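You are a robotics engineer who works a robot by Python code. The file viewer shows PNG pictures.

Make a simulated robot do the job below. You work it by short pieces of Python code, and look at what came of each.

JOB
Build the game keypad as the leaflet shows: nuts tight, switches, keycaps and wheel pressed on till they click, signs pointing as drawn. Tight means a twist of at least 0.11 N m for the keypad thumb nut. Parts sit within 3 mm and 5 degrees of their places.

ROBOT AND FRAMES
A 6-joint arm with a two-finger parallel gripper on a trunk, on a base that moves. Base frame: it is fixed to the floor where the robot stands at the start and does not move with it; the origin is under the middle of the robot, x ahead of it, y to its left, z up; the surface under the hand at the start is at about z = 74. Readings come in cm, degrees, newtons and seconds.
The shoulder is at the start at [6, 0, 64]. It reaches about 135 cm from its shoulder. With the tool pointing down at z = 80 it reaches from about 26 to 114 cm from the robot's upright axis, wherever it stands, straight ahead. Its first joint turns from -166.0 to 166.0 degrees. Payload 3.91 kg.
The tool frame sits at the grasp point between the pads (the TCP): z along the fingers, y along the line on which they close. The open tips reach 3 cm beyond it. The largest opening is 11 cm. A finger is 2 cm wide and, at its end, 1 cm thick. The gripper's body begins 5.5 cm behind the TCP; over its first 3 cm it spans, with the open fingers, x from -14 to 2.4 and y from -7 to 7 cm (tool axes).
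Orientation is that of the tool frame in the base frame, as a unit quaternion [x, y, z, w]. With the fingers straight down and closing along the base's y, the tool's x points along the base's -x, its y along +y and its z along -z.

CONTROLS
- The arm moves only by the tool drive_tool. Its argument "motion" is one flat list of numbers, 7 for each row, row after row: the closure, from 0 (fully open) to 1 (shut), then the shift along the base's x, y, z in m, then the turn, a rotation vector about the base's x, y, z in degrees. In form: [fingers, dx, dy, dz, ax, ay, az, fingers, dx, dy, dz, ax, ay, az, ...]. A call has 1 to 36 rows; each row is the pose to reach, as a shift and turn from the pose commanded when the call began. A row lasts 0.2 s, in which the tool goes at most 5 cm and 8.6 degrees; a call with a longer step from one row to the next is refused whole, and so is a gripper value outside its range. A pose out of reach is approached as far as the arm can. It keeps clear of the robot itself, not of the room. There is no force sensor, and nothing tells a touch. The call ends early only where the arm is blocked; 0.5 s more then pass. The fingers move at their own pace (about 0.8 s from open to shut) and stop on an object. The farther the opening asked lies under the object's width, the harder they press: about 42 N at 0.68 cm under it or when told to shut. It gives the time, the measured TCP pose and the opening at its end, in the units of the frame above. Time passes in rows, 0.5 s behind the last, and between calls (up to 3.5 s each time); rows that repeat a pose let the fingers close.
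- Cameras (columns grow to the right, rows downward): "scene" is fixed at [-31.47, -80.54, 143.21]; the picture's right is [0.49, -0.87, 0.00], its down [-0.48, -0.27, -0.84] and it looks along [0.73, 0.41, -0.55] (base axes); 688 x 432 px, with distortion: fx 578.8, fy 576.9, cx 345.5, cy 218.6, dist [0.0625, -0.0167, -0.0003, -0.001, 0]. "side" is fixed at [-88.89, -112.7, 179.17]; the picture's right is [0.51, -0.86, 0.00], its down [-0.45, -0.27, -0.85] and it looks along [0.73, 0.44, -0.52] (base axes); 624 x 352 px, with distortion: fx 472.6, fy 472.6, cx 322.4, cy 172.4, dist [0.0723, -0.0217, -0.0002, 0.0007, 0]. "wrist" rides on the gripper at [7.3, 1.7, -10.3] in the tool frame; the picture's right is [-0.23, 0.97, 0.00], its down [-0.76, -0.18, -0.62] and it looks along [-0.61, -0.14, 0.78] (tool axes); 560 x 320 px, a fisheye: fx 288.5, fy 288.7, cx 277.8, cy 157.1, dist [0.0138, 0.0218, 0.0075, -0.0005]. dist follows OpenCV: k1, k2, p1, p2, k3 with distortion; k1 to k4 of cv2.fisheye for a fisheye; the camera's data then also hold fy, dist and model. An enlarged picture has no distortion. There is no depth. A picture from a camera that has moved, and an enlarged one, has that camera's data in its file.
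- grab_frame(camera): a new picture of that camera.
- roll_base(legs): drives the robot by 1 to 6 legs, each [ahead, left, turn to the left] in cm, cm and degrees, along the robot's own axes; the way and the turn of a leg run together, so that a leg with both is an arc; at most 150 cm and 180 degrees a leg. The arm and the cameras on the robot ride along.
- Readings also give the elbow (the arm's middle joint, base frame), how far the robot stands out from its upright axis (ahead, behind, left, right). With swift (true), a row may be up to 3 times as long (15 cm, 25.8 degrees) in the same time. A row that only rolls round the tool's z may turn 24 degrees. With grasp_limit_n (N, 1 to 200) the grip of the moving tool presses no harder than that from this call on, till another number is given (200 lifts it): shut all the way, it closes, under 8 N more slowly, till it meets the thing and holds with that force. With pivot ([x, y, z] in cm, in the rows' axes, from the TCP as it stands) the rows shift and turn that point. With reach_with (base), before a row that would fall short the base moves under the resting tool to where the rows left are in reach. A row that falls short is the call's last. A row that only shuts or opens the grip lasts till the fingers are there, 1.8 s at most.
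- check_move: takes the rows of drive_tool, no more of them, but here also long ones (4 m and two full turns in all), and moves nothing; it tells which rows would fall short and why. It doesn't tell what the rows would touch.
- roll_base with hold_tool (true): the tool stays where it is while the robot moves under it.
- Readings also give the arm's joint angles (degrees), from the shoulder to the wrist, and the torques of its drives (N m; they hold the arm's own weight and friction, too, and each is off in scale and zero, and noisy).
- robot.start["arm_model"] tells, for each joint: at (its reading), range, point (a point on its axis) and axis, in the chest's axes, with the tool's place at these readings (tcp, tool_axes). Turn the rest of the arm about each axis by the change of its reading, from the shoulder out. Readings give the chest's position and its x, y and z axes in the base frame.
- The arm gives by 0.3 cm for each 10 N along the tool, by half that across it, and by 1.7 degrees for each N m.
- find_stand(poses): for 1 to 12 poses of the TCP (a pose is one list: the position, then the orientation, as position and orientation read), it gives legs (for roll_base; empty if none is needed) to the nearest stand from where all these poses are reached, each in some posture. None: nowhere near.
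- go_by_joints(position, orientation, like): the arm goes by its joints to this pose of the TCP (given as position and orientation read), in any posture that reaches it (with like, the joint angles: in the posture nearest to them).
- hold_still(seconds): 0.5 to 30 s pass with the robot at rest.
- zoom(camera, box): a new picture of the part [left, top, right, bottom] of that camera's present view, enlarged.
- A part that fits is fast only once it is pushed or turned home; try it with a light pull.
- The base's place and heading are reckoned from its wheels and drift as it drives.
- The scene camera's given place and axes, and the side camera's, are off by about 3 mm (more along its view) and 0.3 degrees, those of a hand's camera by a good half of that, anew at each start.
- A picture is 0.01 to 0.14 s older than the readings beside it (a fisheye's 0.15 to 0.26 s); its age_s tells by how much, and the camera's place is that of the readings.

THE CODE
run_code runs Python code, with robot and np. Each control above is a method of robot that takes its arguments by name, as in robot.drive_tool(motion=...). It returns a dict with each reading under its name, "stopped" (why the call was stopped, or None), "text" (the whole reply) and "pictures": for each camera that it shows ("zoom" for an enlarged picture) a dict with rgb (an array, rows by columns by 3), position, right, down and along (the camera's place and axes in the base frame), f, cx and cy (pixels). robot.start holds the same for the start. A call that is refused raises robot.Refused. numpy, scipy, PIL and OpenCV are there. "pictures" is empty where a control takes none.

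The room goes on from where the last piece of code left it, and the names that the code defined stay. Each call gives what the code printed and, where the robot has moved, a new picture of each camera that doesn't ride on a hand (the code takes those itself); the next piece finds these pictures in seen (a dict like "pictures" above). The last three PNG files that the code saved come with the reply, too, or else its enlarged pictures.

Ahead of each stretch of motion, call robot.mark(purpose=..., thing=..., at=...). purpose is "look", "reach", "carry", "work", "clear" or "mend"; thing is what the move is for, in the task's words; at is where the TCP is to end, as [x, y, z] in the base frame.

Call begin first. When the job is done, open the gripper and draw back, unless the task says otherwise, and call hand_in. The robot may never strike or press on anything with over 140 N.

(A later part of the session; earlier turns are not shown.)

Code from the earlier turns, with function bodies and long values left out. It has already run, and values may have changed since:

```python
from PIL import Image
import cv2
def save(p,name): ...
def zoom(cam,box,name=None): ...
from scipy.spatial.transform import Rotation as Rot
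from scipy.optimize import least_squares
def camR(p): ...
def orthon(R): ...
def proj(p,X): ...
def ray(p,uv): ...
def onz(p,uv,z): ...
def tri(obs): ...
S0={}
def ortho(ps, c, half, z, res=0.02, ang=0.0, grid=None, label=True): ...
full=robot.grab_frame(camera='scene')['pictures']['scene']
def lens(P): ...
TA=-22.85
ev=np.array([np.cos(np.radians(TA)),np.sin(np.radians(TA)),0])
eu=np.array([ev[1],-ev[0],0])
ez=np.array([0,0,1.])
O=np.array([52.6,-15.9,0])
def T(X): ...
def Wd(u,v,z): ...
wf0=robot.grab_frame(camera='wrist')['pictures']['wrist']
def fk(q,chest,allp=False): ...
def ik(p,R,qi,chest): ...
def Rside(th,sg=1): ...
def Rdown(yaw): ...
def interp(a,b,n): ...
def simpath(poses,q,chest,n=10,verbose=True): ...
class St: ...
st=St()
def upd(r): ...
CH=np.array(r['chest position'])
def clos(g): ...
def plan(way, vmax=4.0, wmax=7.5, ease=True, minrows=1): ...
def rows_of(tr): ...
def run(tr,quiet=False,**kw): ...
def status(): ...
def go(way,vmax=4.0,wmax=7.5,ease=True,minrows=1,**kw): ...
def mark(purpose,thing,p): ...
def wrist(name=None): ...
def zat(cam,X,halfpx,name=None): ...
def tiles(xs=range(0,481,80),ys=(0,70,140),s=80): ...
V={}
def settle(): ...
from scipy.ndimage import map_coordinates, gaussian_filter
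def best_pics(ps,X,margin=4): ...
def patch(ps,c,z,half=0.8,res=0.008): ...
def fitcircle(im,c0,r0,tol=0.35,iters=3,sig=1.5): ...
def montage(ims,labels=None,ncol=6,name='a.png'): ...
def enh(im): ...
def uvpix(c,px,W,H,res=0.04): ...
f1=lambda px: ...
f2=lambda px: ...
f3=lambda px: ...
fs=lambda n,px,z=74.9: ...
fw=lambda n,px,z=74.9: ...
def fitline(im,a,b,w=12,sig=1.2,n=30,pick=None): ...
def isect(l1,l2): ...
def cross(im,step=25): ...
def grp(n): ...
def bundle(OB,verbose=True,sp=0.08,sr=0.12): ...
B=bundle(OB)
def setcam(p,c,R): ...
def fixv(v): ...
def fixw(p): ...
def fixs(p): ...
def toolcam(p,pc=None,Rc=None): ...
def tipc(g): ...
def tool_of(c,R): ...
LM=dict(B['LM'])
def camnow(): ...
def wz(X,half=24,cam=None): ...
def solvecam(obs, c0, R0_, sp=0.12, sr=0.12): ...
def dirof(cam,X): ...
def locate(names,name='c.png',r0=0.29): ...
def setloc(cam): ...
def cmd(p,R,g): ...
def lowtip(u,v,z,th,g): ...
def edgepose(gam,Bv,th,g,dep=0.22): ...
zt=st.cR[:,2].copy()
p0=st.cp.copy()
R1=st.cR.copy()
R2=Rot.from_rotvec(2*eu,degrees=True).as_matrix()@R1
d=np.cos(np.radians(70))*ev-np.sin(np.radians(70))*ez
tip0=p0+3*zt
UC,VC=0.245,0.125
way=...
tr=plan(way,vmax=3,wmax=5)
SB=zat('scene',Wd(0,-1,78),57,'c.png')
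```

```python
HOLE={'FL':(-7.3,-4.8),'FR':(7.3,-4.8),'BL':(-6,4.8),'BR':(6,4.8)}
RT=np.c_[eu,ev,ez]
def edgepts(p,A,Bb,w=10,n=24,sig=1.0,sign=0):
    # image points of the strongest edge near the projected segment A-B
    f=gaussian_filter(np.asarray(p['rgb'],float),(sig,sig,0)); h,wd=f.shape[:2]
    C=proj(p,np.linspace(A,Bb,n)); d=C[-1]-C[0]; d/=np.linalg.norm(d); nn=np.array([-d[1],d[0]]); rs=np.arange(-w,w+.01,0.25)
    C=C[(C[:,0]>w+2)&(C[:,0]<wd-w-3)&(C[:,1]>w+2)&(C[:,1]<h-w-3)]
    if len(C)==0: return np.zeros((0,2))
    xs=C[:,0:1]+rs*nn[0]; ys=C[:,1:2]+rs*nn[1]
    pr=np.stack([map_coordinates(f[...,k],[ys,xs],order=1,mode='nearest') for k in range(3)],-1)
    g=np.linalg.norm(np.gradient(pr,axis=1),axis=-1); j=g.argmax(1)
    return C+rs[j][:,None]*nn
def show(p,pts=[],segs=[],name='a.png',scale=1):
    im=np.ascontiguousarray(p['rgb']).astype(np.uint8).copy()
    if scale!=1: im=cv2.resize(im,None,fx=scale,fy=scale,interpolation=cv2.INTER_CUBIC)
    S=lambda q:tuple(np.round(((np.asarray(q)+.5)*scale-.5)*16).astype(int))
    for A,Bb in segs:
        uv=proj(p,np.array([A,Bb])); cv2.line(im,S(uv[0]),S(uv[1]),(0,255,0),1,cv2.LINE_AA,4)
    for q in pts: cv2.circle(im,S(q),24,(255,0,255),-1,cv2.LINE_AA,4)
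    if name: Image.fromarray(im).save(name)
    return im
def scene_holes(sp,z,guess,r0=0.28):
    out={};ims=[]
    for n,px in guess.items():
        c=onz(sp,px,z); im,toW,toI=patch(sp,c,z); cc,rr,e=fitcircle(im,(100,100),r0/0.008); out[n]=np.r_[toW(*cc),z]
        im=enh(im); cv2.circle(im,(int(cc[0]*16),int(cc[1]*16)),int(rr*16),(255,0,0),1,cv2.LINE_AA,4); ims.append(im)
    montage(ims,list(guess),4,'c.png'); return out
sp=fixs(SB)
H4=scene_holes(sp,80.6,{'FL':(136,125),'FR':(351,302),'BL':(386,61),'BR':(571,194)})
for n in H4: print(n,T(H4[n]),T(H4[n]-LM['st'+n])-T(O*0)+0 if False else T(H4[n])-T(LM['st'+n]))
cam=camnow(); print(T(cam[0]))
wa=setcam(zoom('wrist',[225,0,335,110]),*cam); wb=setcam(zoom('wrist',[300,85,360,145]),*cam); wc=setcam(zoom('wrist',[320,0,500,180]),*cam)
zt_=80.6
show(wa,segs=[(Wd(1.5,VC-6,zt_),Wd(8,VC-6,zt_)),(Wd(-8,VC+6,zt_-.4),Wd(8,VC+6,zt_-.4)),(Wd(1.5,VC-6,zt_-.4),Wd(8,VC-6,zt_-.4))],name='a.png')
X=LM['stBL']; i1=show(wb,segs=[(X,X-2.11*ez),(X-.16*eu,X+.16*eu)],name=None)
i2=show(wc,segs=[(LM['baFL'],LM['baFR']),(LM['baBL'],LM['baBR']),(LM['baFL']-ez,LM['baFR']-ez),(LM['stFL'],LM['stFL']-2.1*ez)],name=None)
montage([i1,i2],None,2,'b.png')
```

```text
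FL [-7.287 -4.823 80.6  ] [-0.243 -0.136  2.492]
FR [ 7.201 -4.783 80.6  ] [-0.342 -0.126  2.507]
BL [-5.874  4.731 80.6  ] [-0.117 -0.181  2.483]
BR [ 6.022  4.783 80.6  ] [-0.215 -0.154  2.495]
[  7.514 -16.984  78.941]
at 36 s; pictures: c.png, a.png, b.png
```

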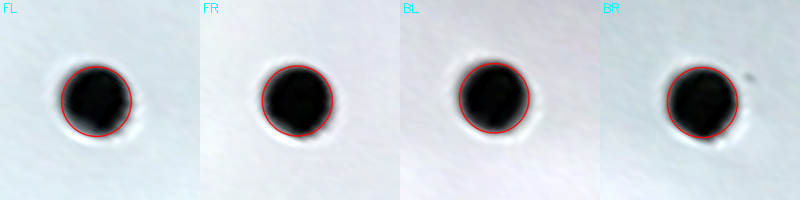

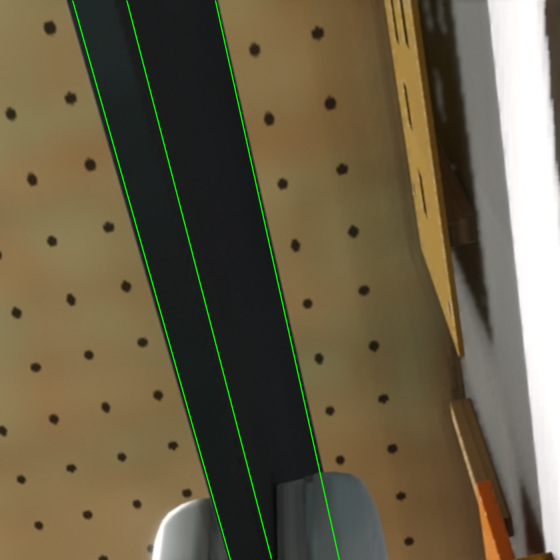

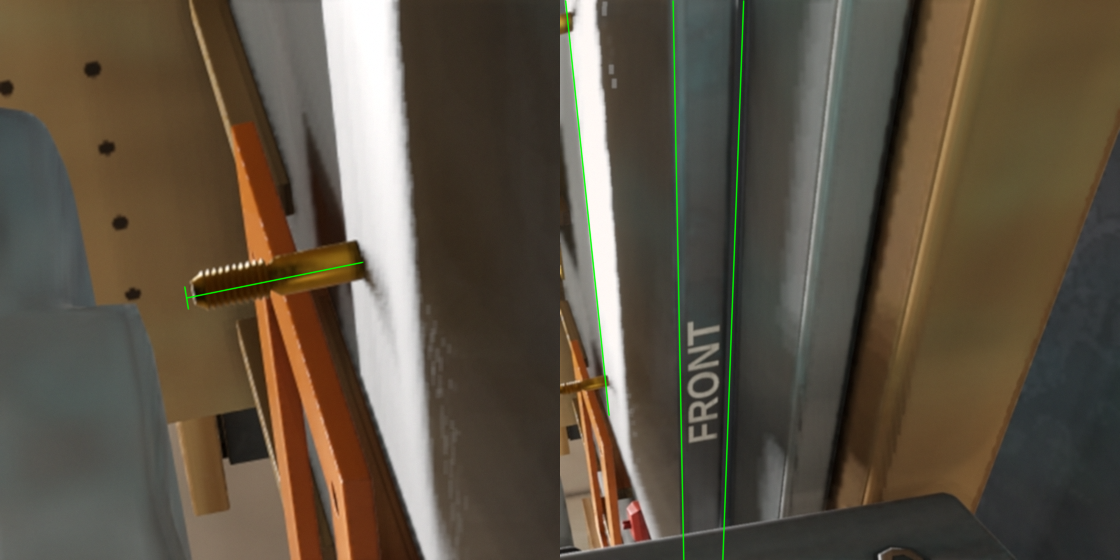

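```python
def camdirs(p,uv): return ray(p,uv)@orthon(camR(p)).T
def linres(c,R,dirs,A,Bb):
    d=dirs@R.T; e=(Bb-A)/np.linalg.norm(Bb-A); n=np.cross(d,e); n/=np.linalg.norm(n,axis=1,keepdims=True); return n@(A-c)
def ptres(c,R,d,X):
    e=R.T@(X-c); n=np.linalg.norm(e); return (e/n-d)*n
def pose6(x,c0): return c0+RT@x[:3], Rot.from_rotvec(RT@x[3:6],degrees=True).as_matrix()@RT
def black_fit(sp,H4,cam,wa,wb,wc,zt_,stud_px):
    e1=camdirs(wa,edgepts(wa,Wd(1.8,VC-6,zt_),Wd(6,VC-6,zt_),w=14)); e2=camdirs(wa,edgepts(wa,Wd(-4,VC+6,zt_-.4),Wd(5,VC+6,zt_-.4),w=14))
    e3=camdirs(wb,edgepts(wb,Wd(-5,6.1,76),Wd(0,6.1,76),w=10))
    sd=camdirs(wb,stud_px); sc=B['cams']['S']; c0=Wd(UC,VC,zt_)
    def f(x):
        c,R=pose6(x,c0); cc=cam[0]+x[6:9]; cR=Rot.from_rotvec(x[9:12],degrees=True).as_matrix()@cam[1]; P=lambda a:c+R@np.array(a,float)
        r=[ptres(*sc,dirof(sc,H4[n]),P([*HOLE[n],0]))/0.015 for n in H4]
        r+=[linres(cc,cR,e1,P([0,-6,0]),P([8,-6,0]))/0.03,linres(cc,cR,e2,P([0,6,-.4]),P([8,6,-.4]))/0.05,linres(cc,cR,e3,LM['baBL'],LM['baBR'])/0.15]
        r+=[ptres(cc,cR,sd[0],LM['stBL'])/0.03,ptres(cc,cR,sd[1],LM['stBL']-2.11*ez)/0.03,x[6:9]/0.1,x[9:12]/0.12]
        return np.concatenate(r)
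    s=least_squares(f,np.zeros(12),loss='soft_l1',f_scale=2); print('cost',s.cost,'sheet',s.x[:6],'cam',s.x[6:],'sd',np.sqrt(np.diag(np.linalg.inv(s.jac.T@s.jac)))[:6])
    return pose6(s.x,c0),(cam[0]+s.x[6:9],Rot.from_rotvec(s.x[9:12],degrees=True).as_matrix()@cam[1])
(shc,shR),cam2=black_fit(sp,H4,cam,wa,wb,wc,80.6,[(192,295),(360,260)])
setloc(cam2); print('sheet in tool',st.aR.T@(shc-st.ap),Rot.from_matrix(st.aR.T@shR@RT.T@Rside(0,-1)).as_rotvec(degrees=True))
```

```text
cost 5.200024704954506 sheet [-0.241 -0.141 -0.006 -0.34  -0.326 -0.104] cam [-0.067  0.009  0.044  0.022  0.046  0.004] sd [0.045 0.026 0.03  0.085 0.074 0.068]
actual tcp [ 0.207 -6.662 80.461] off uvz [-0.108 -0.182  0.411] rot off uvz [-0.527 -0.295 -0.006]
sheet in tool [-0.215 -0.195  6.643] [ 0.186 -0.001 -0.03 ]
at 36 s; pictures: none, as the robot has not moved
```

```python
RB=Rot.from_euler('z',0.12,degrees=True).as_matrix()@RT
def moveobj(c,R,c2,R2,g=None):
    # commanded pose that takes the held object from (c,R) to (c2,R2)
    D=R2@R.T; return (st.cp+(c2+D@(st.ap-c))-st.ap, D@st.cR, st.cg if g is None else g)
go([moveobj(shc,shR,Wd(UC,VC,78.8),RB)],vmax=0.6)
settle(); status()
SB=zat('scene',Wd(0,-1,78),57); sp=fixs(SB)
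H4=scene_holes(sp,78.8,{n:proj(sp,Wd(UC+h[0],VC+h[1],78.8)) for n,h in HOLE.items()})
cam=camnow(); wa=setcam(zoom('wrist',[225,0,335,110]),*cam); wb=setcam(zoom('wrist',[275,90,335,150]),*cam)
X=LM['stBL']; i1=show(wb,segs=[(X,X-2.11*ez),(X-.16*eu,X+.16*eu)],name='b.png'); save(SB,'a.png')
print(proj(wb,[X,X-2.11*ez]))
for n in H4: print(n,T(H4[n])-T(LM['st'+n]))
```

```text
t 38.0 tcp [ 0.448 -6.496 78.63 ] err [-0.134 -0.159  0.415] rot err [0.233 0.124 0.242] gap 0.27 q [  -5.3    5.   142.9 -148.2   62.2   74.3] tq [  0.95 -20.15  -9.22  -0.09   1.24   0.24]
t 38.5 tcp [ 0.435 -6.491 78.64 ] err [-0.147 -0.154  0.425] rot err [0.233 0.124 0.242] gap 0.27 q [  -5.3    5.   142.9 -148.2   62.2   74.3] tq [  1.03 -20.75  -9.49   0.01   1.26   0.19]
[[239.898 288.457]
 [412.588 252.319]]
FL [ 0.08  -0.033  0.692]
FR [ 0.209 -0.032  0.707]
BL [ 0.031 -0.015  0.683]
BR [ 0.152 -0.029  0.695]
at 38 s; pictures: scene, side, c.png, b.png, a.png
```

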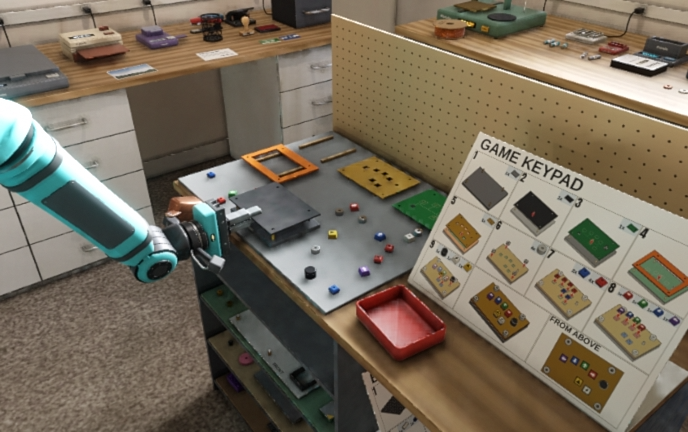

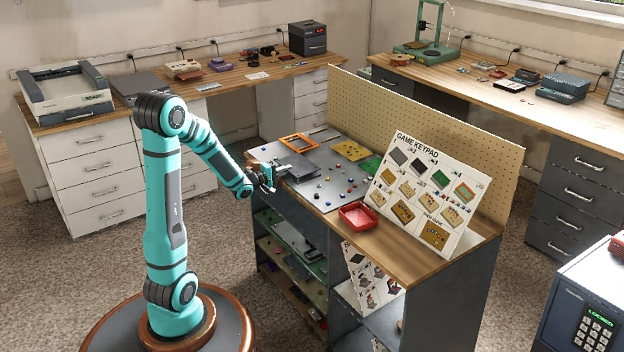

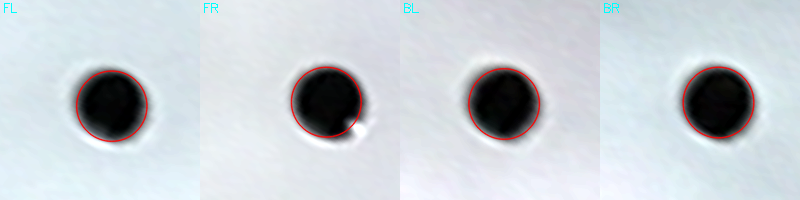

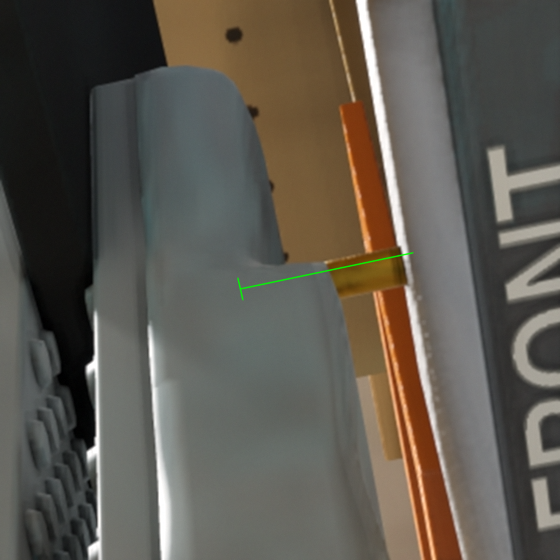

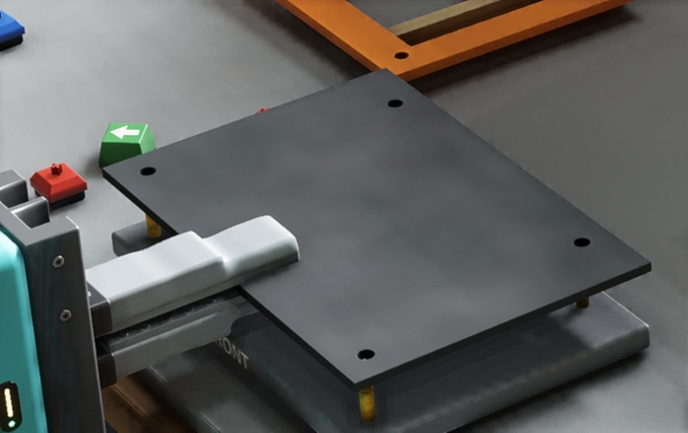

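```python
def black_fit2(H4,cam,wa,wb,zt_,stud_px):
    p1=edgepts(wa,Wd(1.8,VC-6,zt_),Wd(6,VC-6,zt_),w=25); p2=edgepts(wa,Wd(-3,VC+6,zt_-.4),Wd(5,VC+6,zt_-.4),w=25)
    p3=edgepts(wb,Wd(-2,6.1,76),Wd(0,6.1,76),w=14)
    montage([show(wa,np.r_[p1,p2],name=None),show(wb,p3,name=None)],None,2,'a.png')
    e1,e2,e3=camdirs(wa,p1),camdirs(wa,p2),camdirs(wb,p3)
    sd=camdirs(wb,stud_px); sc=B['cams']['S']; c0=Wd(UC,VC,zt_)
    def f(x):
        c,R=pose6(x,c0); cc=cam[0]+x[6:9]; cR=Rot.from_rotvec(x[9:12],degrees=True).as_matrix()@cam[1]; P=lambda a:c+R@np.array(a,float)
        r=[ptres(*sc,dirof(sc,H4[n]),P([*HOLE[n],0]))/0.015 for n in H4]
        r+=[linres(cc,cR,e1,P([0,-6,0]),P([8,-6,0]))/0.03,linres(cc,cR,e2,P([0,6,-.4]),P([8,6,-.4]))/0.05,linres(cc,cR,e3,LM['baBL'],LM['baBR'])/0.15]
        r+=[ptres(cc,cR,sd[0],LM['stBL']-2.11*ez)/0.03,x[6:9]/0.1,x[9:12]/0.12]
        return np.concatenate(r)
    s=least_squares(f,np.zeros(12),loss='soft_l1',f_scale=2); print('cost',s.cost,'sheet',s.x[:6],'cam',s.x[6:],'sd',np.sqrt(np.diag(np.linalg.inv(s.jac.T@s.jac)))[:6])
    return pose6(s.x,c0),(cam[0]+s.x[6:9],Rot.from_rotvec(s.x[9:12],degrees=True).as_matrix()@cam[1])
(shc,shR),cam2=black_fit2(H4,cam,wa,wb,78.8,[(403,267)])
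setloc(cam2); print('sheet in tool',st.aR.T@(shc-st.ap),Rot.from_matrix(st.aR.T@shR@RT.T@Rside(0,-1)).as_rotvec(degrees=True))
```

```text
cost 4.468656863126969 sheet [-0.046  0.069 -0.119  0.07   0.417  0.38 ] cam [-0.009 -0.111 -0.075 -0.027  0.11  -0.068] sd [0.046 0.027 0.031 0.089 0.077 0.07 ]
actual tcp [ 0.485 -6.532 78.475] off uvz [-0.096 -0.195  0.26 ] rot off uvz [-0.41   0.086  0.135]
sheet in tool [-0.257 -0.212  6.727] [ 0.142 -0.123  0.003]
at 38 s; pictures: a.png
```

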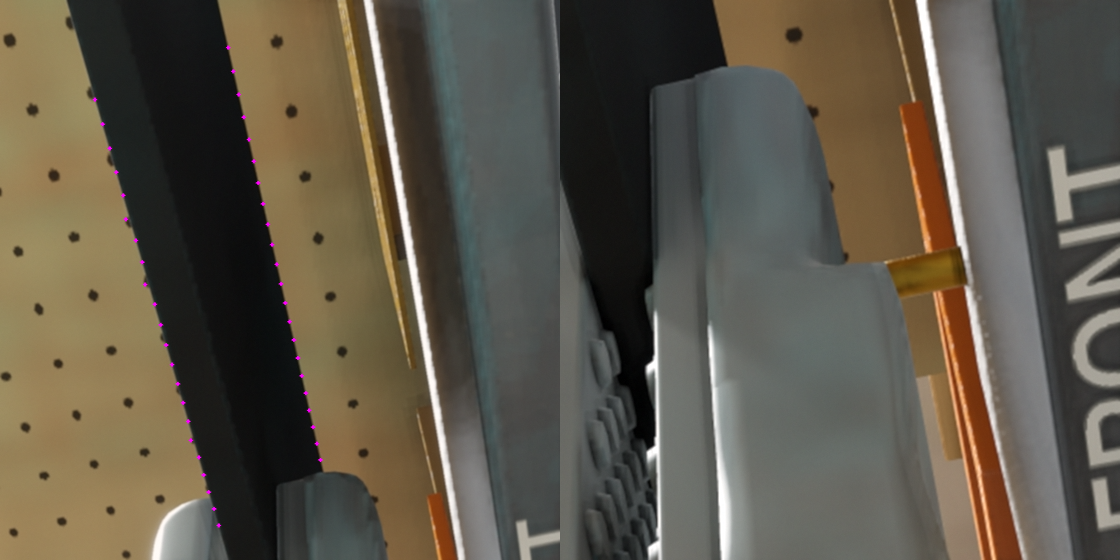

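```python
Rh=Rot.from_rotvec(0.5*Rot.from_matrix(RB@shR.T).as_rotvec()).as_matrix()@shR
a=moveobj(shc,shR,Wd(UC,VC+0.02,78.55),Rh); b=moveobj(shc,shR,Wd(UC,VC+0.02,77.65),Rh)
go([a,b],vmax=0.25)
wrist(); cam=camnow(); wa=setcam(zoom('wrist',[225,0,375,150],'b.png'),*cam)
SB=zat('scene',Wd(0,-1,78),57,'a.png')
```

```text
t 39.9 tcp [ 0.452 -6.711 78.21 ] err [-0.161 -0.325  1.02 ] rot err [-0.287 -1.135  0.348] gap 0.27 q [  -5.4    6.1  143.2 -149.    64.8   75. ] tq [ 2.2  -6.55  0.61  1.82 -4.42  0.2 ]
at 40 s; pictures: scene, side, b.png, a.png
```

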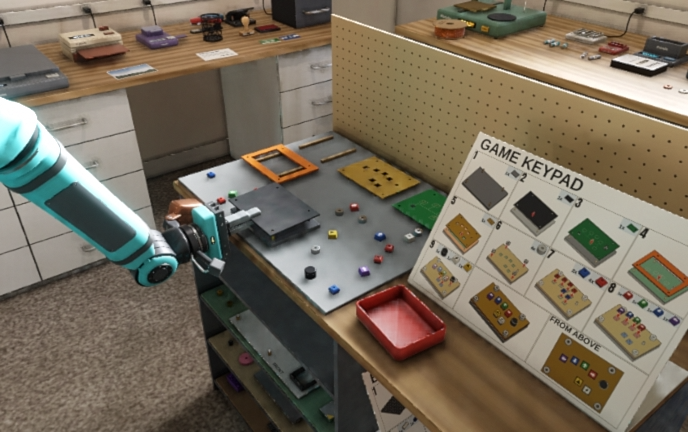

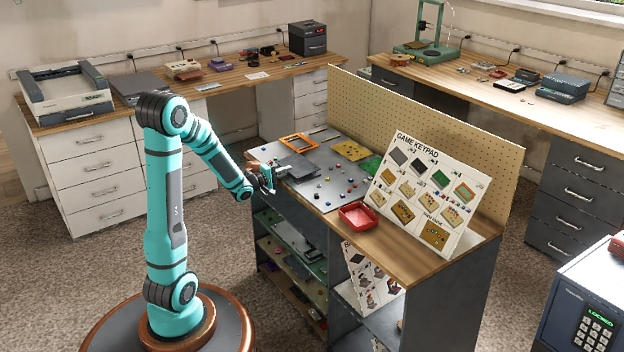

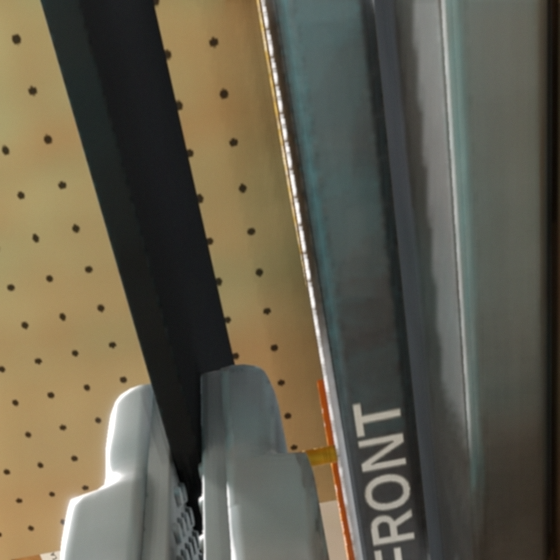

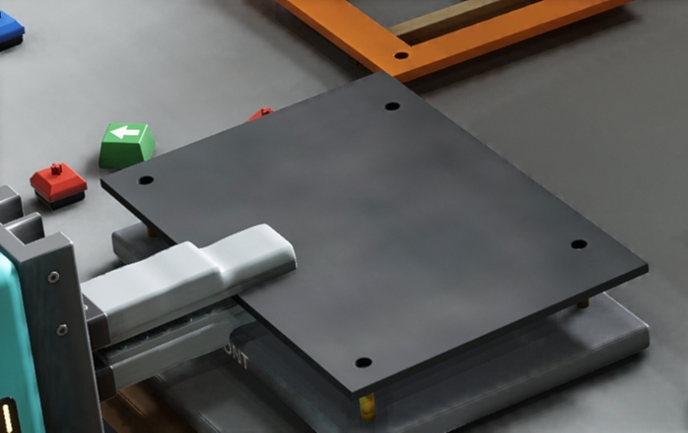

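```python
sp=fixs(SB)
H4=scene_holes(sp,78.5,{'FL':(146,180),'FR':(364,362),'BL':(392,106),'BR':(579,244)})
for n in H4: print(n,T(H4[n])-T(LM['st'+n]))
wa=setcam(zoom('wrist',[225,0,335,110]),*cam); wb=setcam(zoom('wrist',[275,90,335,150]),*cam)
X=LM['stBL']; i1=show(wb,segs=[(X,X-2.11*ez),(X-.16*eu,X+.16*eu),(LM['baFL'],LM['baFR'])],name='b.png')
ims=[]
for n in HOLE:
    p=fixs(zat('scene',LM['st'+n]-0.5*ez,14)); X=LM['st'+n]; ims.append(show(p,segs=[(X,X-2.11*ez)],name=None))
montage(ims,list(HOLE),2,'a.png')
```

```text
FL [ 0.127 -0.178  0.392]
FR [ 0.203 -0.145  0.407]
BL [-0.319  0.061  0.383]
BR [-0.208  0.082  0.395]
at 40 s; pictures: c.png, b.png, a.png
```

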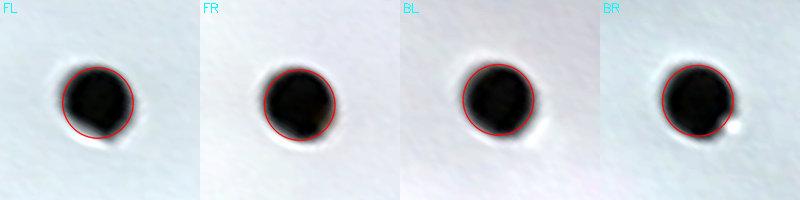

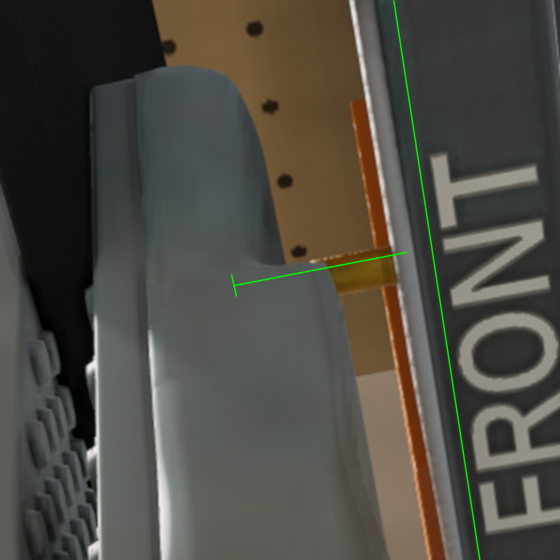

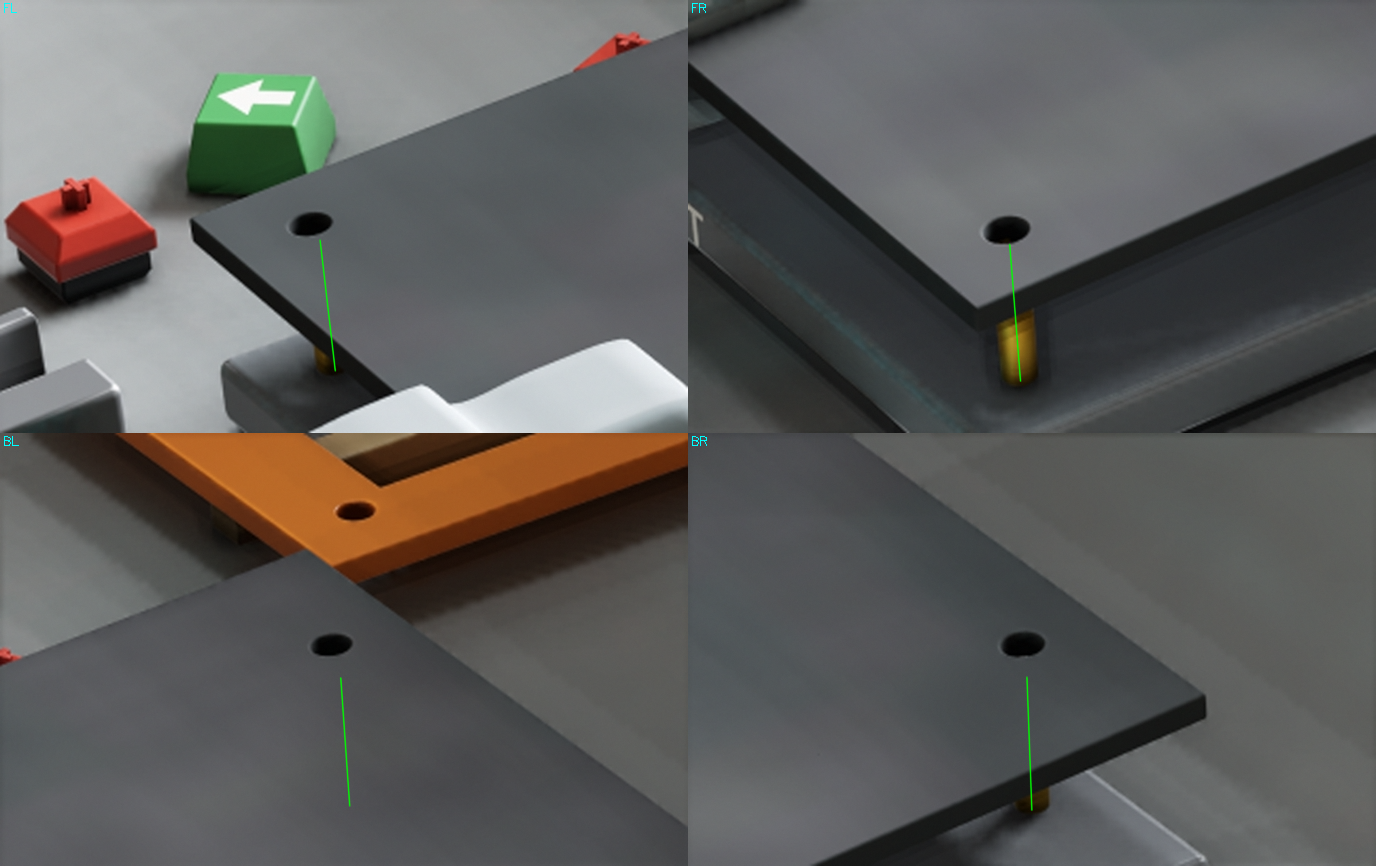

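```python
def black_fit3(H4,cam,zt_,slope,stud_px=None,wfront=True):
    wa=setcam(zoom('wrist',[225,0,335,110]),*cam); wb=setcam(zoom('wrist',[275,90,335,150]),*cam); wc=setcam(zoom('wrist',[290,0,400,150]),*cam)
    p1=edgepts(wa,Wd(1.8,VC-6,zt_-6*slope),Wd(6,VC-6,zt_-6*slope),w=30); p2=edgepts(wa,Wd(-3,VC+6,zt_-.4+6*slope),Wd(5,VC+6,zt_-.4+6*slope),w=30)
    p3=edgepts(wc,Wd(-2,6.1,76),Wd(4,6.1,76),w=8)
    montage([show(wa,np.r_[p1,p2],name=None),show(wc,p3,segs=[(LM['baFL'],LM['baFR']),(LM['baFL']-ez,LM['baFR']-ez)],name=None)],None,2,'a.png')
    e1,e2,e3=camdirs(wa,p1),camdirs(wa,p2),camdirs(wc,p3)
    sc=B['cams']['S']; c0=Wd(UC,VC,zt_)
    def f(x):
        c,R=pose6(x,c0); cc=cam[0]+x[6:9]; cR=Rot.from_rotvec(x[9:12],degrees=True).as_matrix()@cam[1]; P=lambda a:c+R@np.array(a,float)
        r=[ptres(*sc,dirof(sc,H4[n]),P([*HOLE[n],0]))/0.015 for n in H4]
        r+=[linres(cc,cR,e1,P([0,-6,0]),P([8,-6,0]))/0.03,linres(cc,cR,e2,P([0,6,-.4]),P([8,6,-.4]))/0.05,x[6:9]/0.1,x[9:12]/0.12]
        if stud_px is not None: r+=[ptres(cc,cR,camdirs(wb,stud_px)[0],LM['stBL']-2.11*ez)/0.03]
        return np.concatenate(r)
    s=least_squares(f,np.zeros(12),loss='soft_l1',f_scale=2); print('cost',s.cost,'sheet',s.x[:6],'cam',s.x[6:],'sd',np.sqrt(np.diag(np.linalg.inv(s.jac.T@s.jac)))[:6])
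    c,R=pose6(s.x,c0)
    for n in HOLE: print(n,'hole underside - stud tip',T(c+R@[*HOLE[n],-.4])-T(LM['st'+n]))
    return (c,R),(cam[0]+s.x[6:9],Rot.from_rotvec(s.x[9:12],degrees=True).as_matrix()@cam[1])
(shc,shR),cam2=black_fit3(H4,cam,78.5,0.028,[(395,266)])
setloc(cam2); print('sheet in tool',st.aR.T@(shc-st.ap),Rot.from_matrix(st.aR.T@shR@RT.T@Rside(0,-1)).as_rotvec(degrees=True))
```

```text
cost 3.506639636876365 sheet [-0.069 -0.041 -0.017  1.663  0.274  0.394] cam [-0.017 -0.103 -0.08  -0.017  0.149 -0.068] sd [0.046 0.026 0.031 0.092 0.077 0.07 ]
FL hole underside - stud tip [-0.049 -0.065 -0.13 ]
FR hole underside - stud tip [-0.037  0.006 -0.184]
BL hole underside - stud tip [-0.102 -0.06   0.134]
BR hole underside - stud tip [-0.097 -0.002  0.089]
actual tcp [ 0.454 -6.572 78.098] off uvz [-0.159 -0.186  0.908] rot off uvz [1.157 0.089 0.365]
sheet in tool [-0.238 -0.214  6.666] [ 0.202 -0.034  0.066]
at 40 s; pictures: a.png
```

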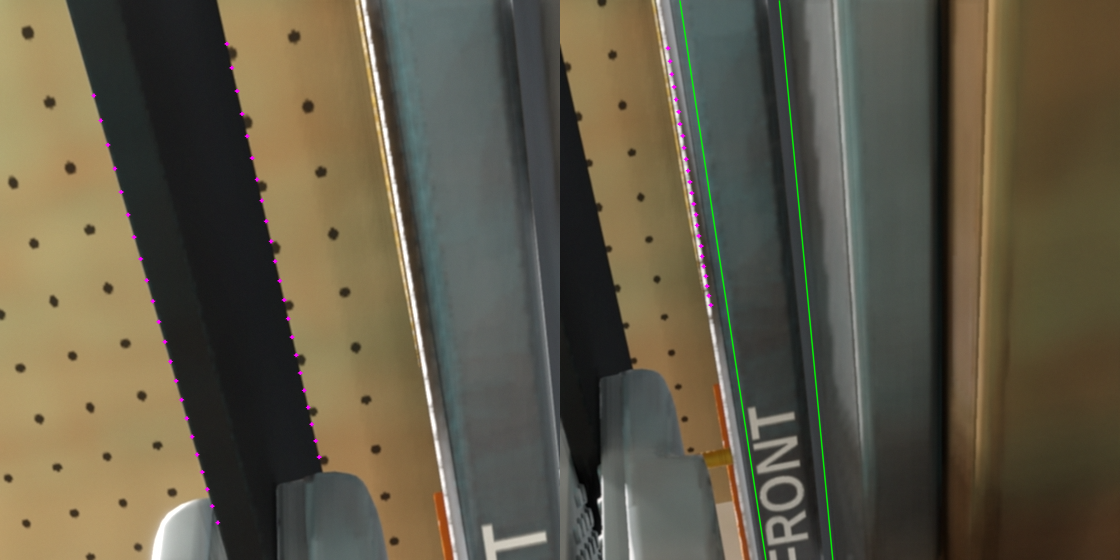

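```python
mark('work','black sheet',Wd(UC,-6.6,77.4))
p0=st.cp+0.40*ez+0.04*eu+0.02*ev; R0c=Rot.from_euler('z',-0.25,degrees=True).as_matrix()@st.cR
tr=[(p0,R0c,0)]
for k in range(8):
    a=k*np.pi/4; tr.append((p0+0.13*(np.cos(a)*eu+np.sin(a)*ev),R0c,0))
tr.append((p0,R0c,0))
run(tr)
SB=zat('scene',Wd(0,-1,78),57,'b.png')
```

```text
t 42.1 tcp [ 0.579 -6.679 77.96 ] err [-0.074 -0.313  0.37 ] rot err [-0.037  0.102  0.621] gap 0.27 q [  -5.2    5.8  143.3 -148.7   63.3   74.7] tq [  2.59 -20.15  -8.77   0.88   1.5    0.15]
at 42 s; pictures: scene, side, b.png
```

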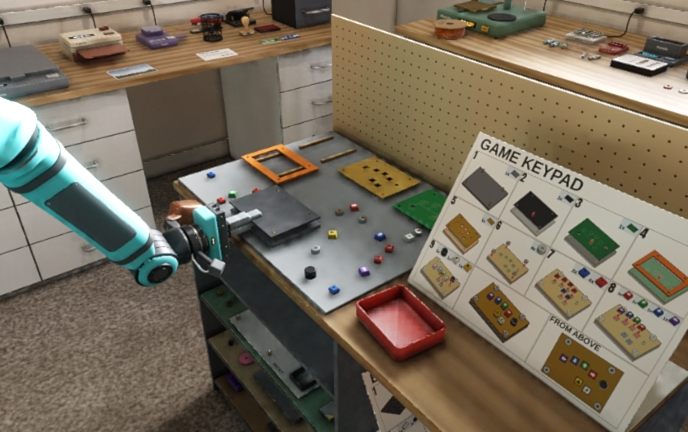

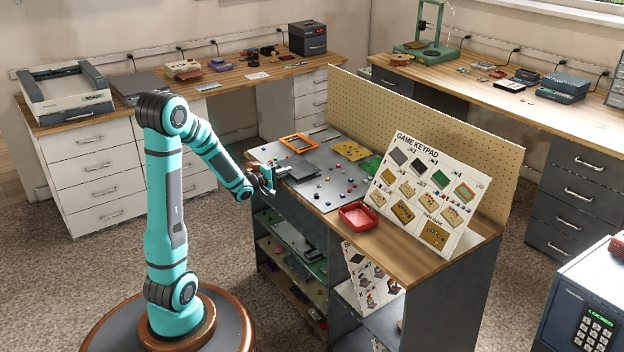

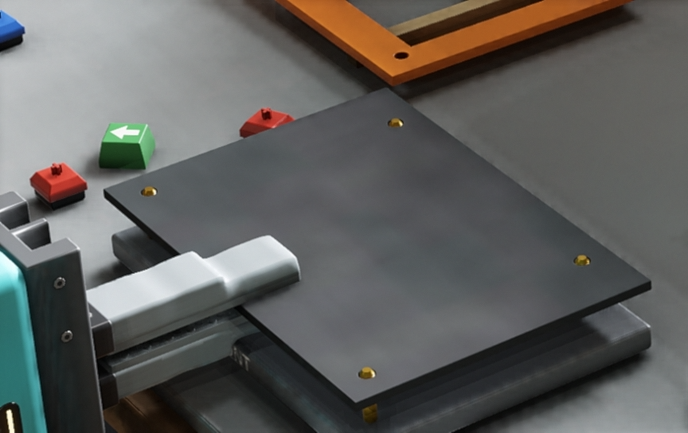

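```python
R1=Rot.from_euler('z',0.3,degrees=True).as_matrix()@st.cR
p1=st.cp-0.06*ev-0.03*eu-0.42*ez
mark('carry','black sheet',p1)
go([(p1,R1,0)],vmax=0.25)
mark('clear','black sheet',p1-4*ev)
tr=[(p1+0.1*ez,R1,0.9),(p1+0.25*ez,R1,0.9),(p1+0.27*ez-0.5*ev,R1,0.9),(p1+0.27*ez-1.2*ev,R1,0.9),(p1+0.27*ez-2.0*ev,R1,0.9),(p1+0.27*ez-3.0*ev,R1,1.3),(p1+0.8*ez-3.6*ev,R1,1.8)]
run(tr)
SB=zat('scene',Wd(0,-1,77),57,'b.png'); wrist('a.png')
```

```text
t 43.1 tcp [ 0.621 -6.521 77.57 ] err [-0.002 -0.094  0.4  ] rot err [-0.105 -0.235  0.208] gap 0.27 q [  -5.4    6.3  143.4 -148.6   64.2   75. ] tq [  0.82 -20.19  -8.03   0.55   0.99   0.03]
t 45.0 tcp [  0.542 -10.146  78.14 ] err [-0.081 -0.119  0.17 ] rot err [-0.149  0.124  0.073] gap 1.87 q [  -7.8    3.1  146.3 -145.9   64.4   73.5] tq [  0.94 -18.19  -8.38   0.     1.17   0.15]
at 45 s; pictures: scene, side, b.png, a.png
```

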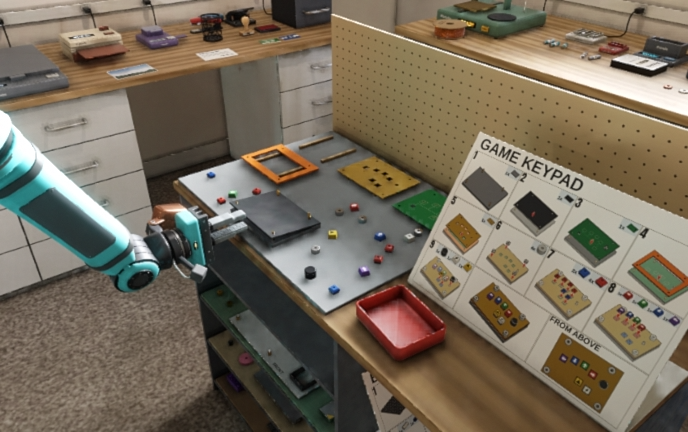

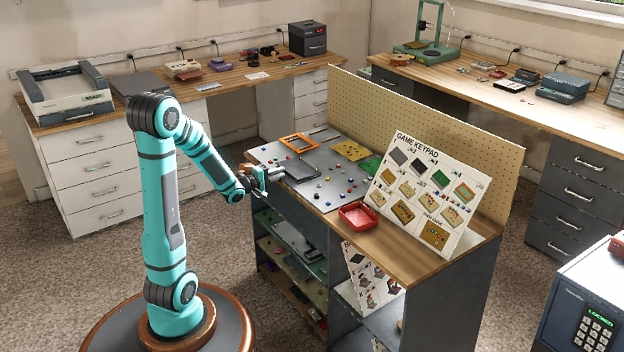

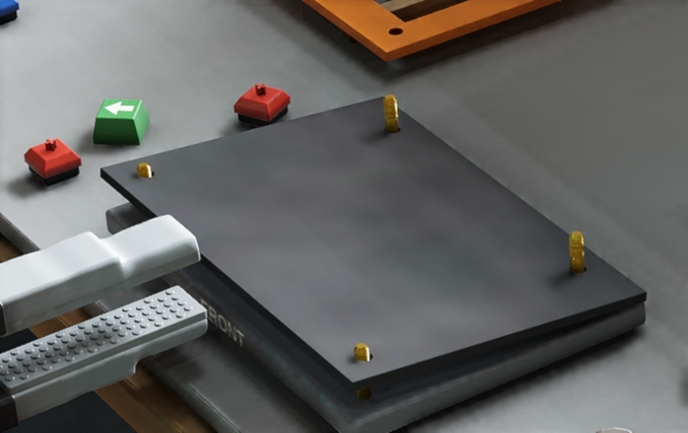

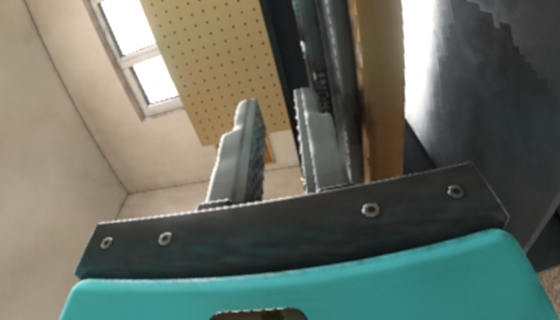

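```python
st.off=-0.09*eu-0.15*ev+0.25*ez; st.roff=np.array([0,0,0.1])
Rh=Rside(0,-1)
mark('work','black sheet',Wd(UC,-7.4,77.45))
go([cmd(Wd(UC+.2,-9.9,79.6),Rh,0.3),cmd(Wd(UC+.1,-7.6,79.6),Rh,0),cmd(Wd(UC+.1,-7.4,78.8),Rh,0),cmd(Wd(UC+.1,-7.4,77.4),Rh,0)],vmax=0.8)
SB=zat('scene',Wd(0,-1,77),57,'b.png')
```

```text
t 47.3 tcp [ 0.501 -7.396 77.46 ] err [ 0.066 -0.146  0.31 ] rot err [-0.068 -0.045  0.285] gap 0.01 q [  -6.     5.7  144.  -147.9   64.1   74.5] tq [  0.76 -19.93  -8.23  -0.04   1.22   0.16]
at 47 s; pictures: scene, side, b.png
```

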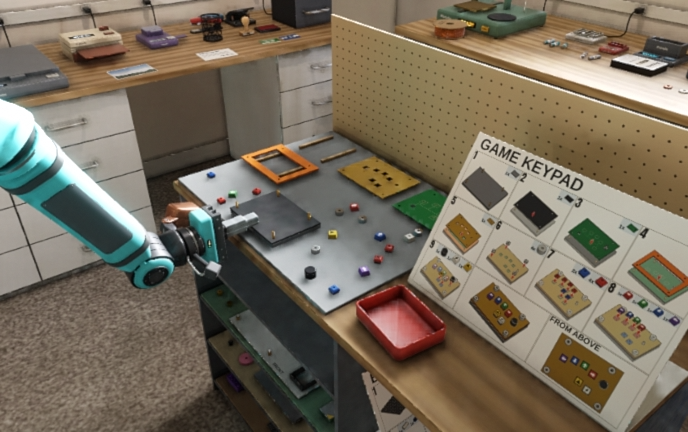

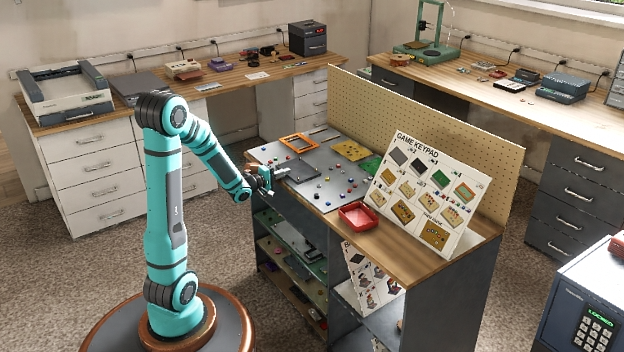

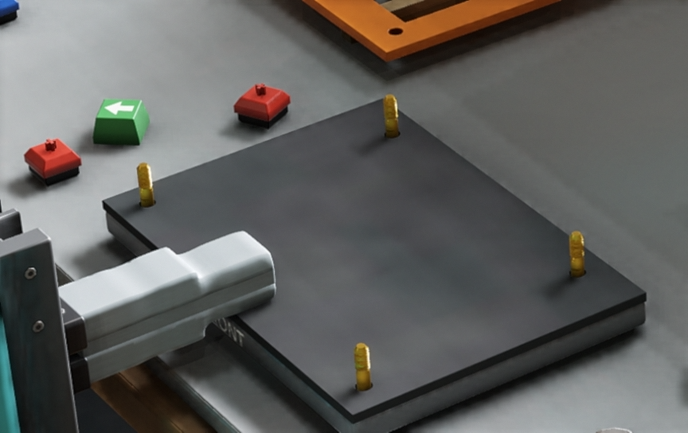

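```python
im,toW,toI=ortho(fixv('p2'),Wd(20,29,0),(11,8),75.96,res=0.02,ang=TA); Image.fromarray(im).save('a.png')
zoom('scene',[585,232,615,251],'b.png')
zoom('side',[385,110,505,270],'c.png')
print('leaflet')
sf=fixs(full); w0=setcam(wf0,*B['cams']['W0'])
print(T(tri([(sf,(408,280)),(w0,(274,87))])[0]), T(tri([(sf,(619,432)),(w0,(40,68))])[0]))
for u in (31.5,32.5,33.5):
    d=ray(sf,(481,132))[0]; t=(u-T(sf['position'])[0])/(d@eu); print(T(sf['position']+t*d))
for v in (37.5,38.5,39.5):
    d=ray(sf,(332,15))[0]; t=(v-T(sf['position'])[1])/(d@ev); print('peg corner',T(sf['position']+t*d))
```

```text
leaflet
[32.493  8.786 74.995] [73.752  9.411 74.787]
[31.5   25.335 99.942]
[ 32.5    24.055 100.66 ]
[ 33.5    22.775 101.378]
peg corner [-28.943  37.5   106.357]
peg corner [-30.297  38.5   105.944]
peg corner [-31.65   39.5   105.532]
at 47 s; pictures: a.png, b.png, c.png
```

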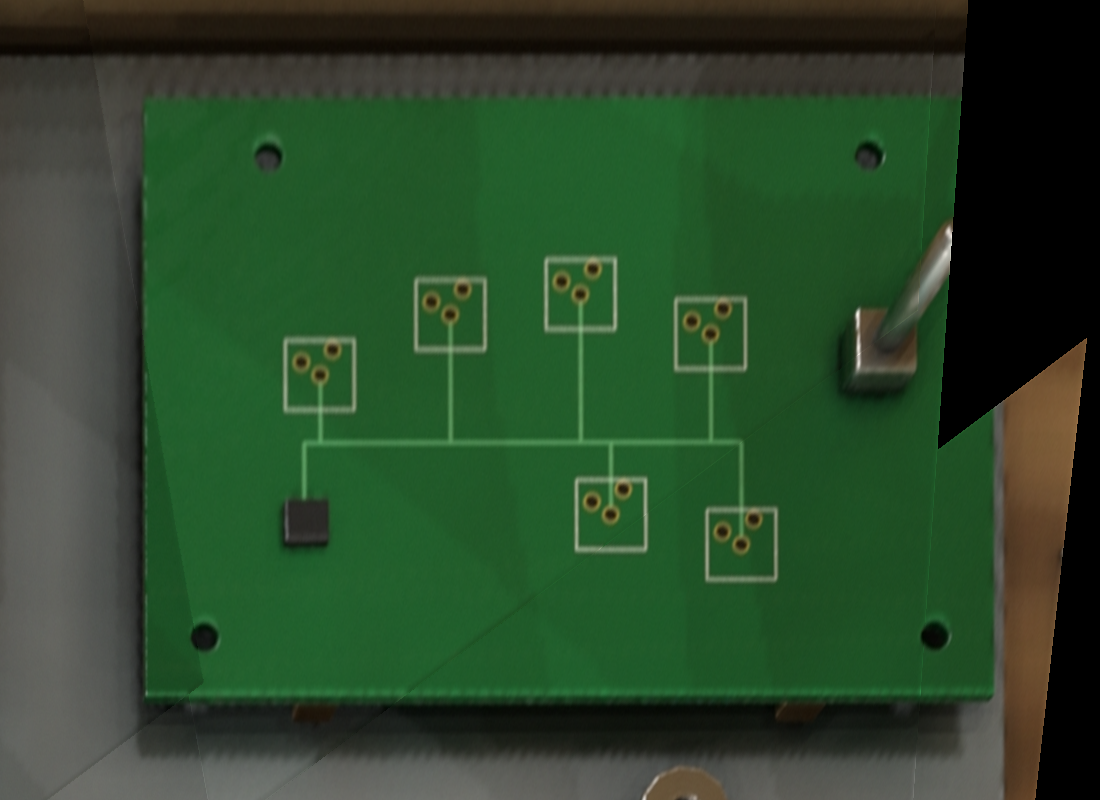

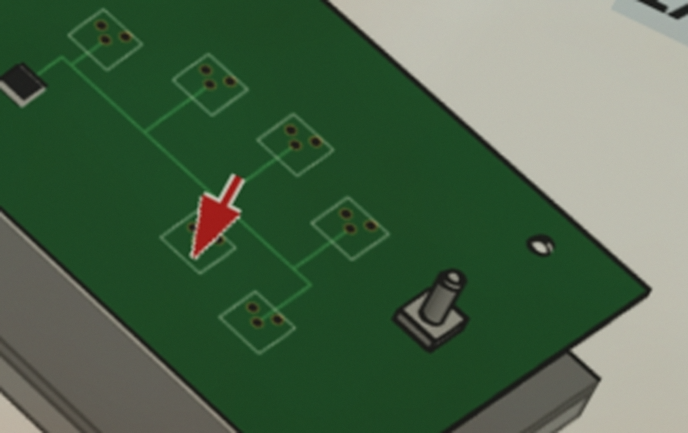

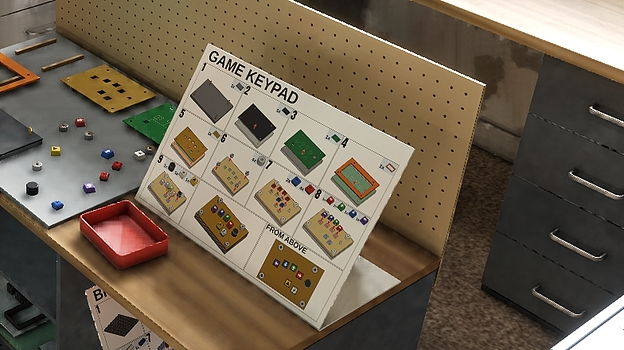

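```python
def Rlean(yaw,lean):
    # lean>0: top of the hand goes to the pod side (camera side high)
    R=Rdown(yaw); return R@Rot.from_euler('y',lean,degrees=True).as_matrix()
RP=Rlean(135,20); print('z',RT.T@RP[:,2],'x',RT.T@RP[:,0])
def tipat(P,R,g): return cmd(np.asarray(P)-3*R[:,2],R,g)
SH=Wd(26.4,29.7,76.7)
way=[cmd(Wd(0,-7.6,82),Rside(3,-1),0.5),cmd(Wd(-1,-5,89),Rside(28,-1),1.5),cmd(Wd(0,3,92),Rside(58,-1),3),cmd(Wd(13,18,89),Rlean(120,20),4),tipat(SH-6*RP[:,2],RP,4)]
simpath([(w[0],w[1]) for w in way],st.q.copy(),CH)
tr=plan(way,vmax=4,wmax=7); print(len(tr)); print(robot.check_move(motion=rows_of(tr))['text'])
def studs_scene(name='a.png',ref=None):
    ims=[];out={}
    for n in HOLE:
        X=LM['st'+n]; p=fixs(zat('scene',X,30)); im,toW,toI=patch(p,X,X[2]); ims.append(cross(im)); out[n]=toW
    for n in HOLE: ims.append(cross(patch([fixs(S0['base'])],LM0['st'+n],LM0['st'+n][2])[0]))
    montage(ims,list(HOLE)*2,4,name); return out
LM0=dict(LM); tw=studs_scene()
```

```text
z [ 0.242  0.242 -0.94 ] x [0.664 0.664 0.342]
[  -6.    1.  141. -143.   55.   68.] err 0.0 maxstep 1 
[ -4.  -6. 128. -92.  24.  16.] err 0.0 maxstep 9 
[  3.   3. 106. -16.  41. -61.] err 0.0 maxstep 11 
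[  13.   22.   82.  -20.   70. -104.] err 0.0 maxstep 6 
[  22.   30.   74.  -16.   63. -128.] err 0.0 maxstep 2 
21
every row is in reach
at 47 s; pictures: scene, side, a.png
```

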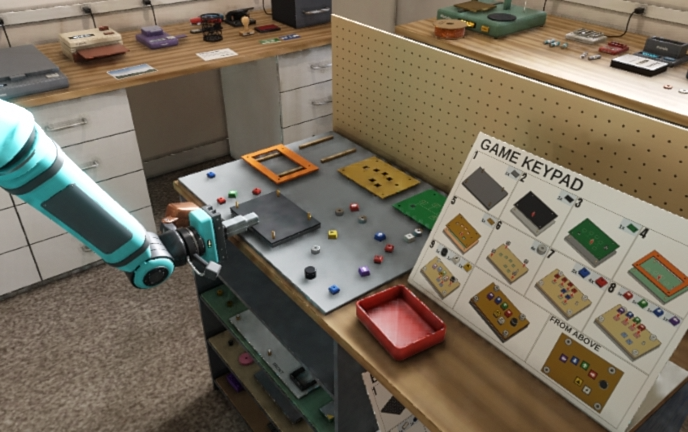

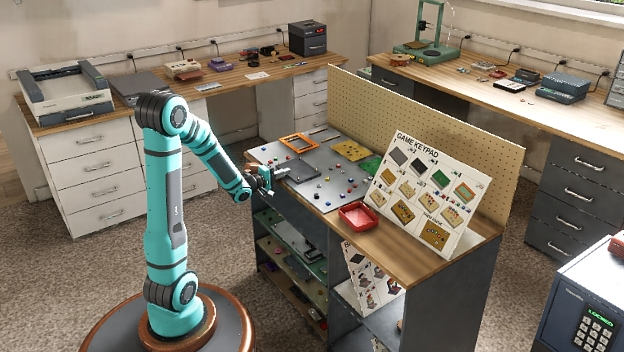

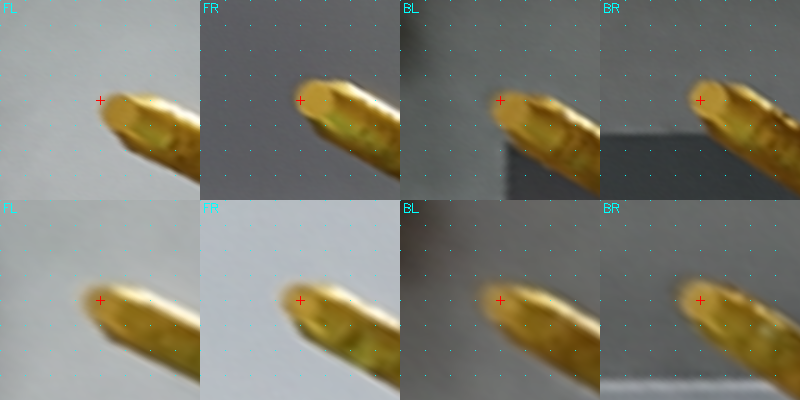

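```python
def rigid2(A,Bm):
    A=np.array(A,float)[:,:2];Bm=np.array(Bm,float)[:,:2];a=A-A.mean(0);b=Bm-Bm.mean(0)
    th=np.arctan2((a[:,0]*b[:,1]-a[:,1]*b[:,0]).sum(),(a*b).sum()); R=np.array([[np.cos(th),-np.sin(th)],[np.sin(th),np.cos(th)]])
    t=Bm.mean(0)-R@A.mean(0); return t,np.degrees(th),np.linalg.norm(A@R.T+t-Bm,axis=1)
def setbase(t,yaw):
    st.bt=np.array(t); st.byaw=yaw; st.bR=Rot.from_euler('z',yaw,degrees=True).as_matrix()@RT
    for n,h in HOLE.items(): LM['st'+n]=onbase(h[0],h[1],78.1)
def onbase(a,b,z): return Wd(st.bt[0],st.bt[1],z)+st.bR@[a,b,0]
P=[T(np.r_[tw[n](*px),0]) for n,px in zip(HOLE,[(120,112),(116,100),(112,109),(108,99)])]
t,yaw,e=rigid2(list(HOLE.values()),P); print(t,yaw,e); setbase(t,yaw)
mark('reach','green circuit board',SH-3*RP[:,2])
run(tr)
settle(); status(); save(st.wf,'a.png')
V['p4']=dict(full=st.wf,tiles=tiles())
im,toW,toI=ortho([fixw(p) for p in V['p4']['tiles']],Wd(22,28,0),(11,9),75.96,res=0.02,ang=TA); Image.fromarray(im).save('b.png')
```

```text
[0.357 0.086] 0.4780464931973078 [0.02  0.026 0.023 0.018]
t 52.1 tcp [24.568 27.27  85.24 ] err [ 0.255 -0.403  0.333] rot err [0.097 0.351 0.003] gap 4.01 q [  22.    28.9   75.   -15.9   62.8 -128.5] tq [  1.16 -44.54 -13.45   0.04  -0.35  -0.04]
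t 52.6 tcp [24.583 27.287 85.24 ] err [ 0.27  -0.386  0.333] rot err [0.202 0.304 0.082] gap 4.01 q [  22.    28.9   75.   -15.9   62.8 -128.5] tq [  1.09 -45.36 -13.21  -0.05  -0.5    0.05]
at 53 s; pictures: scene, side, a.png, b.png
```

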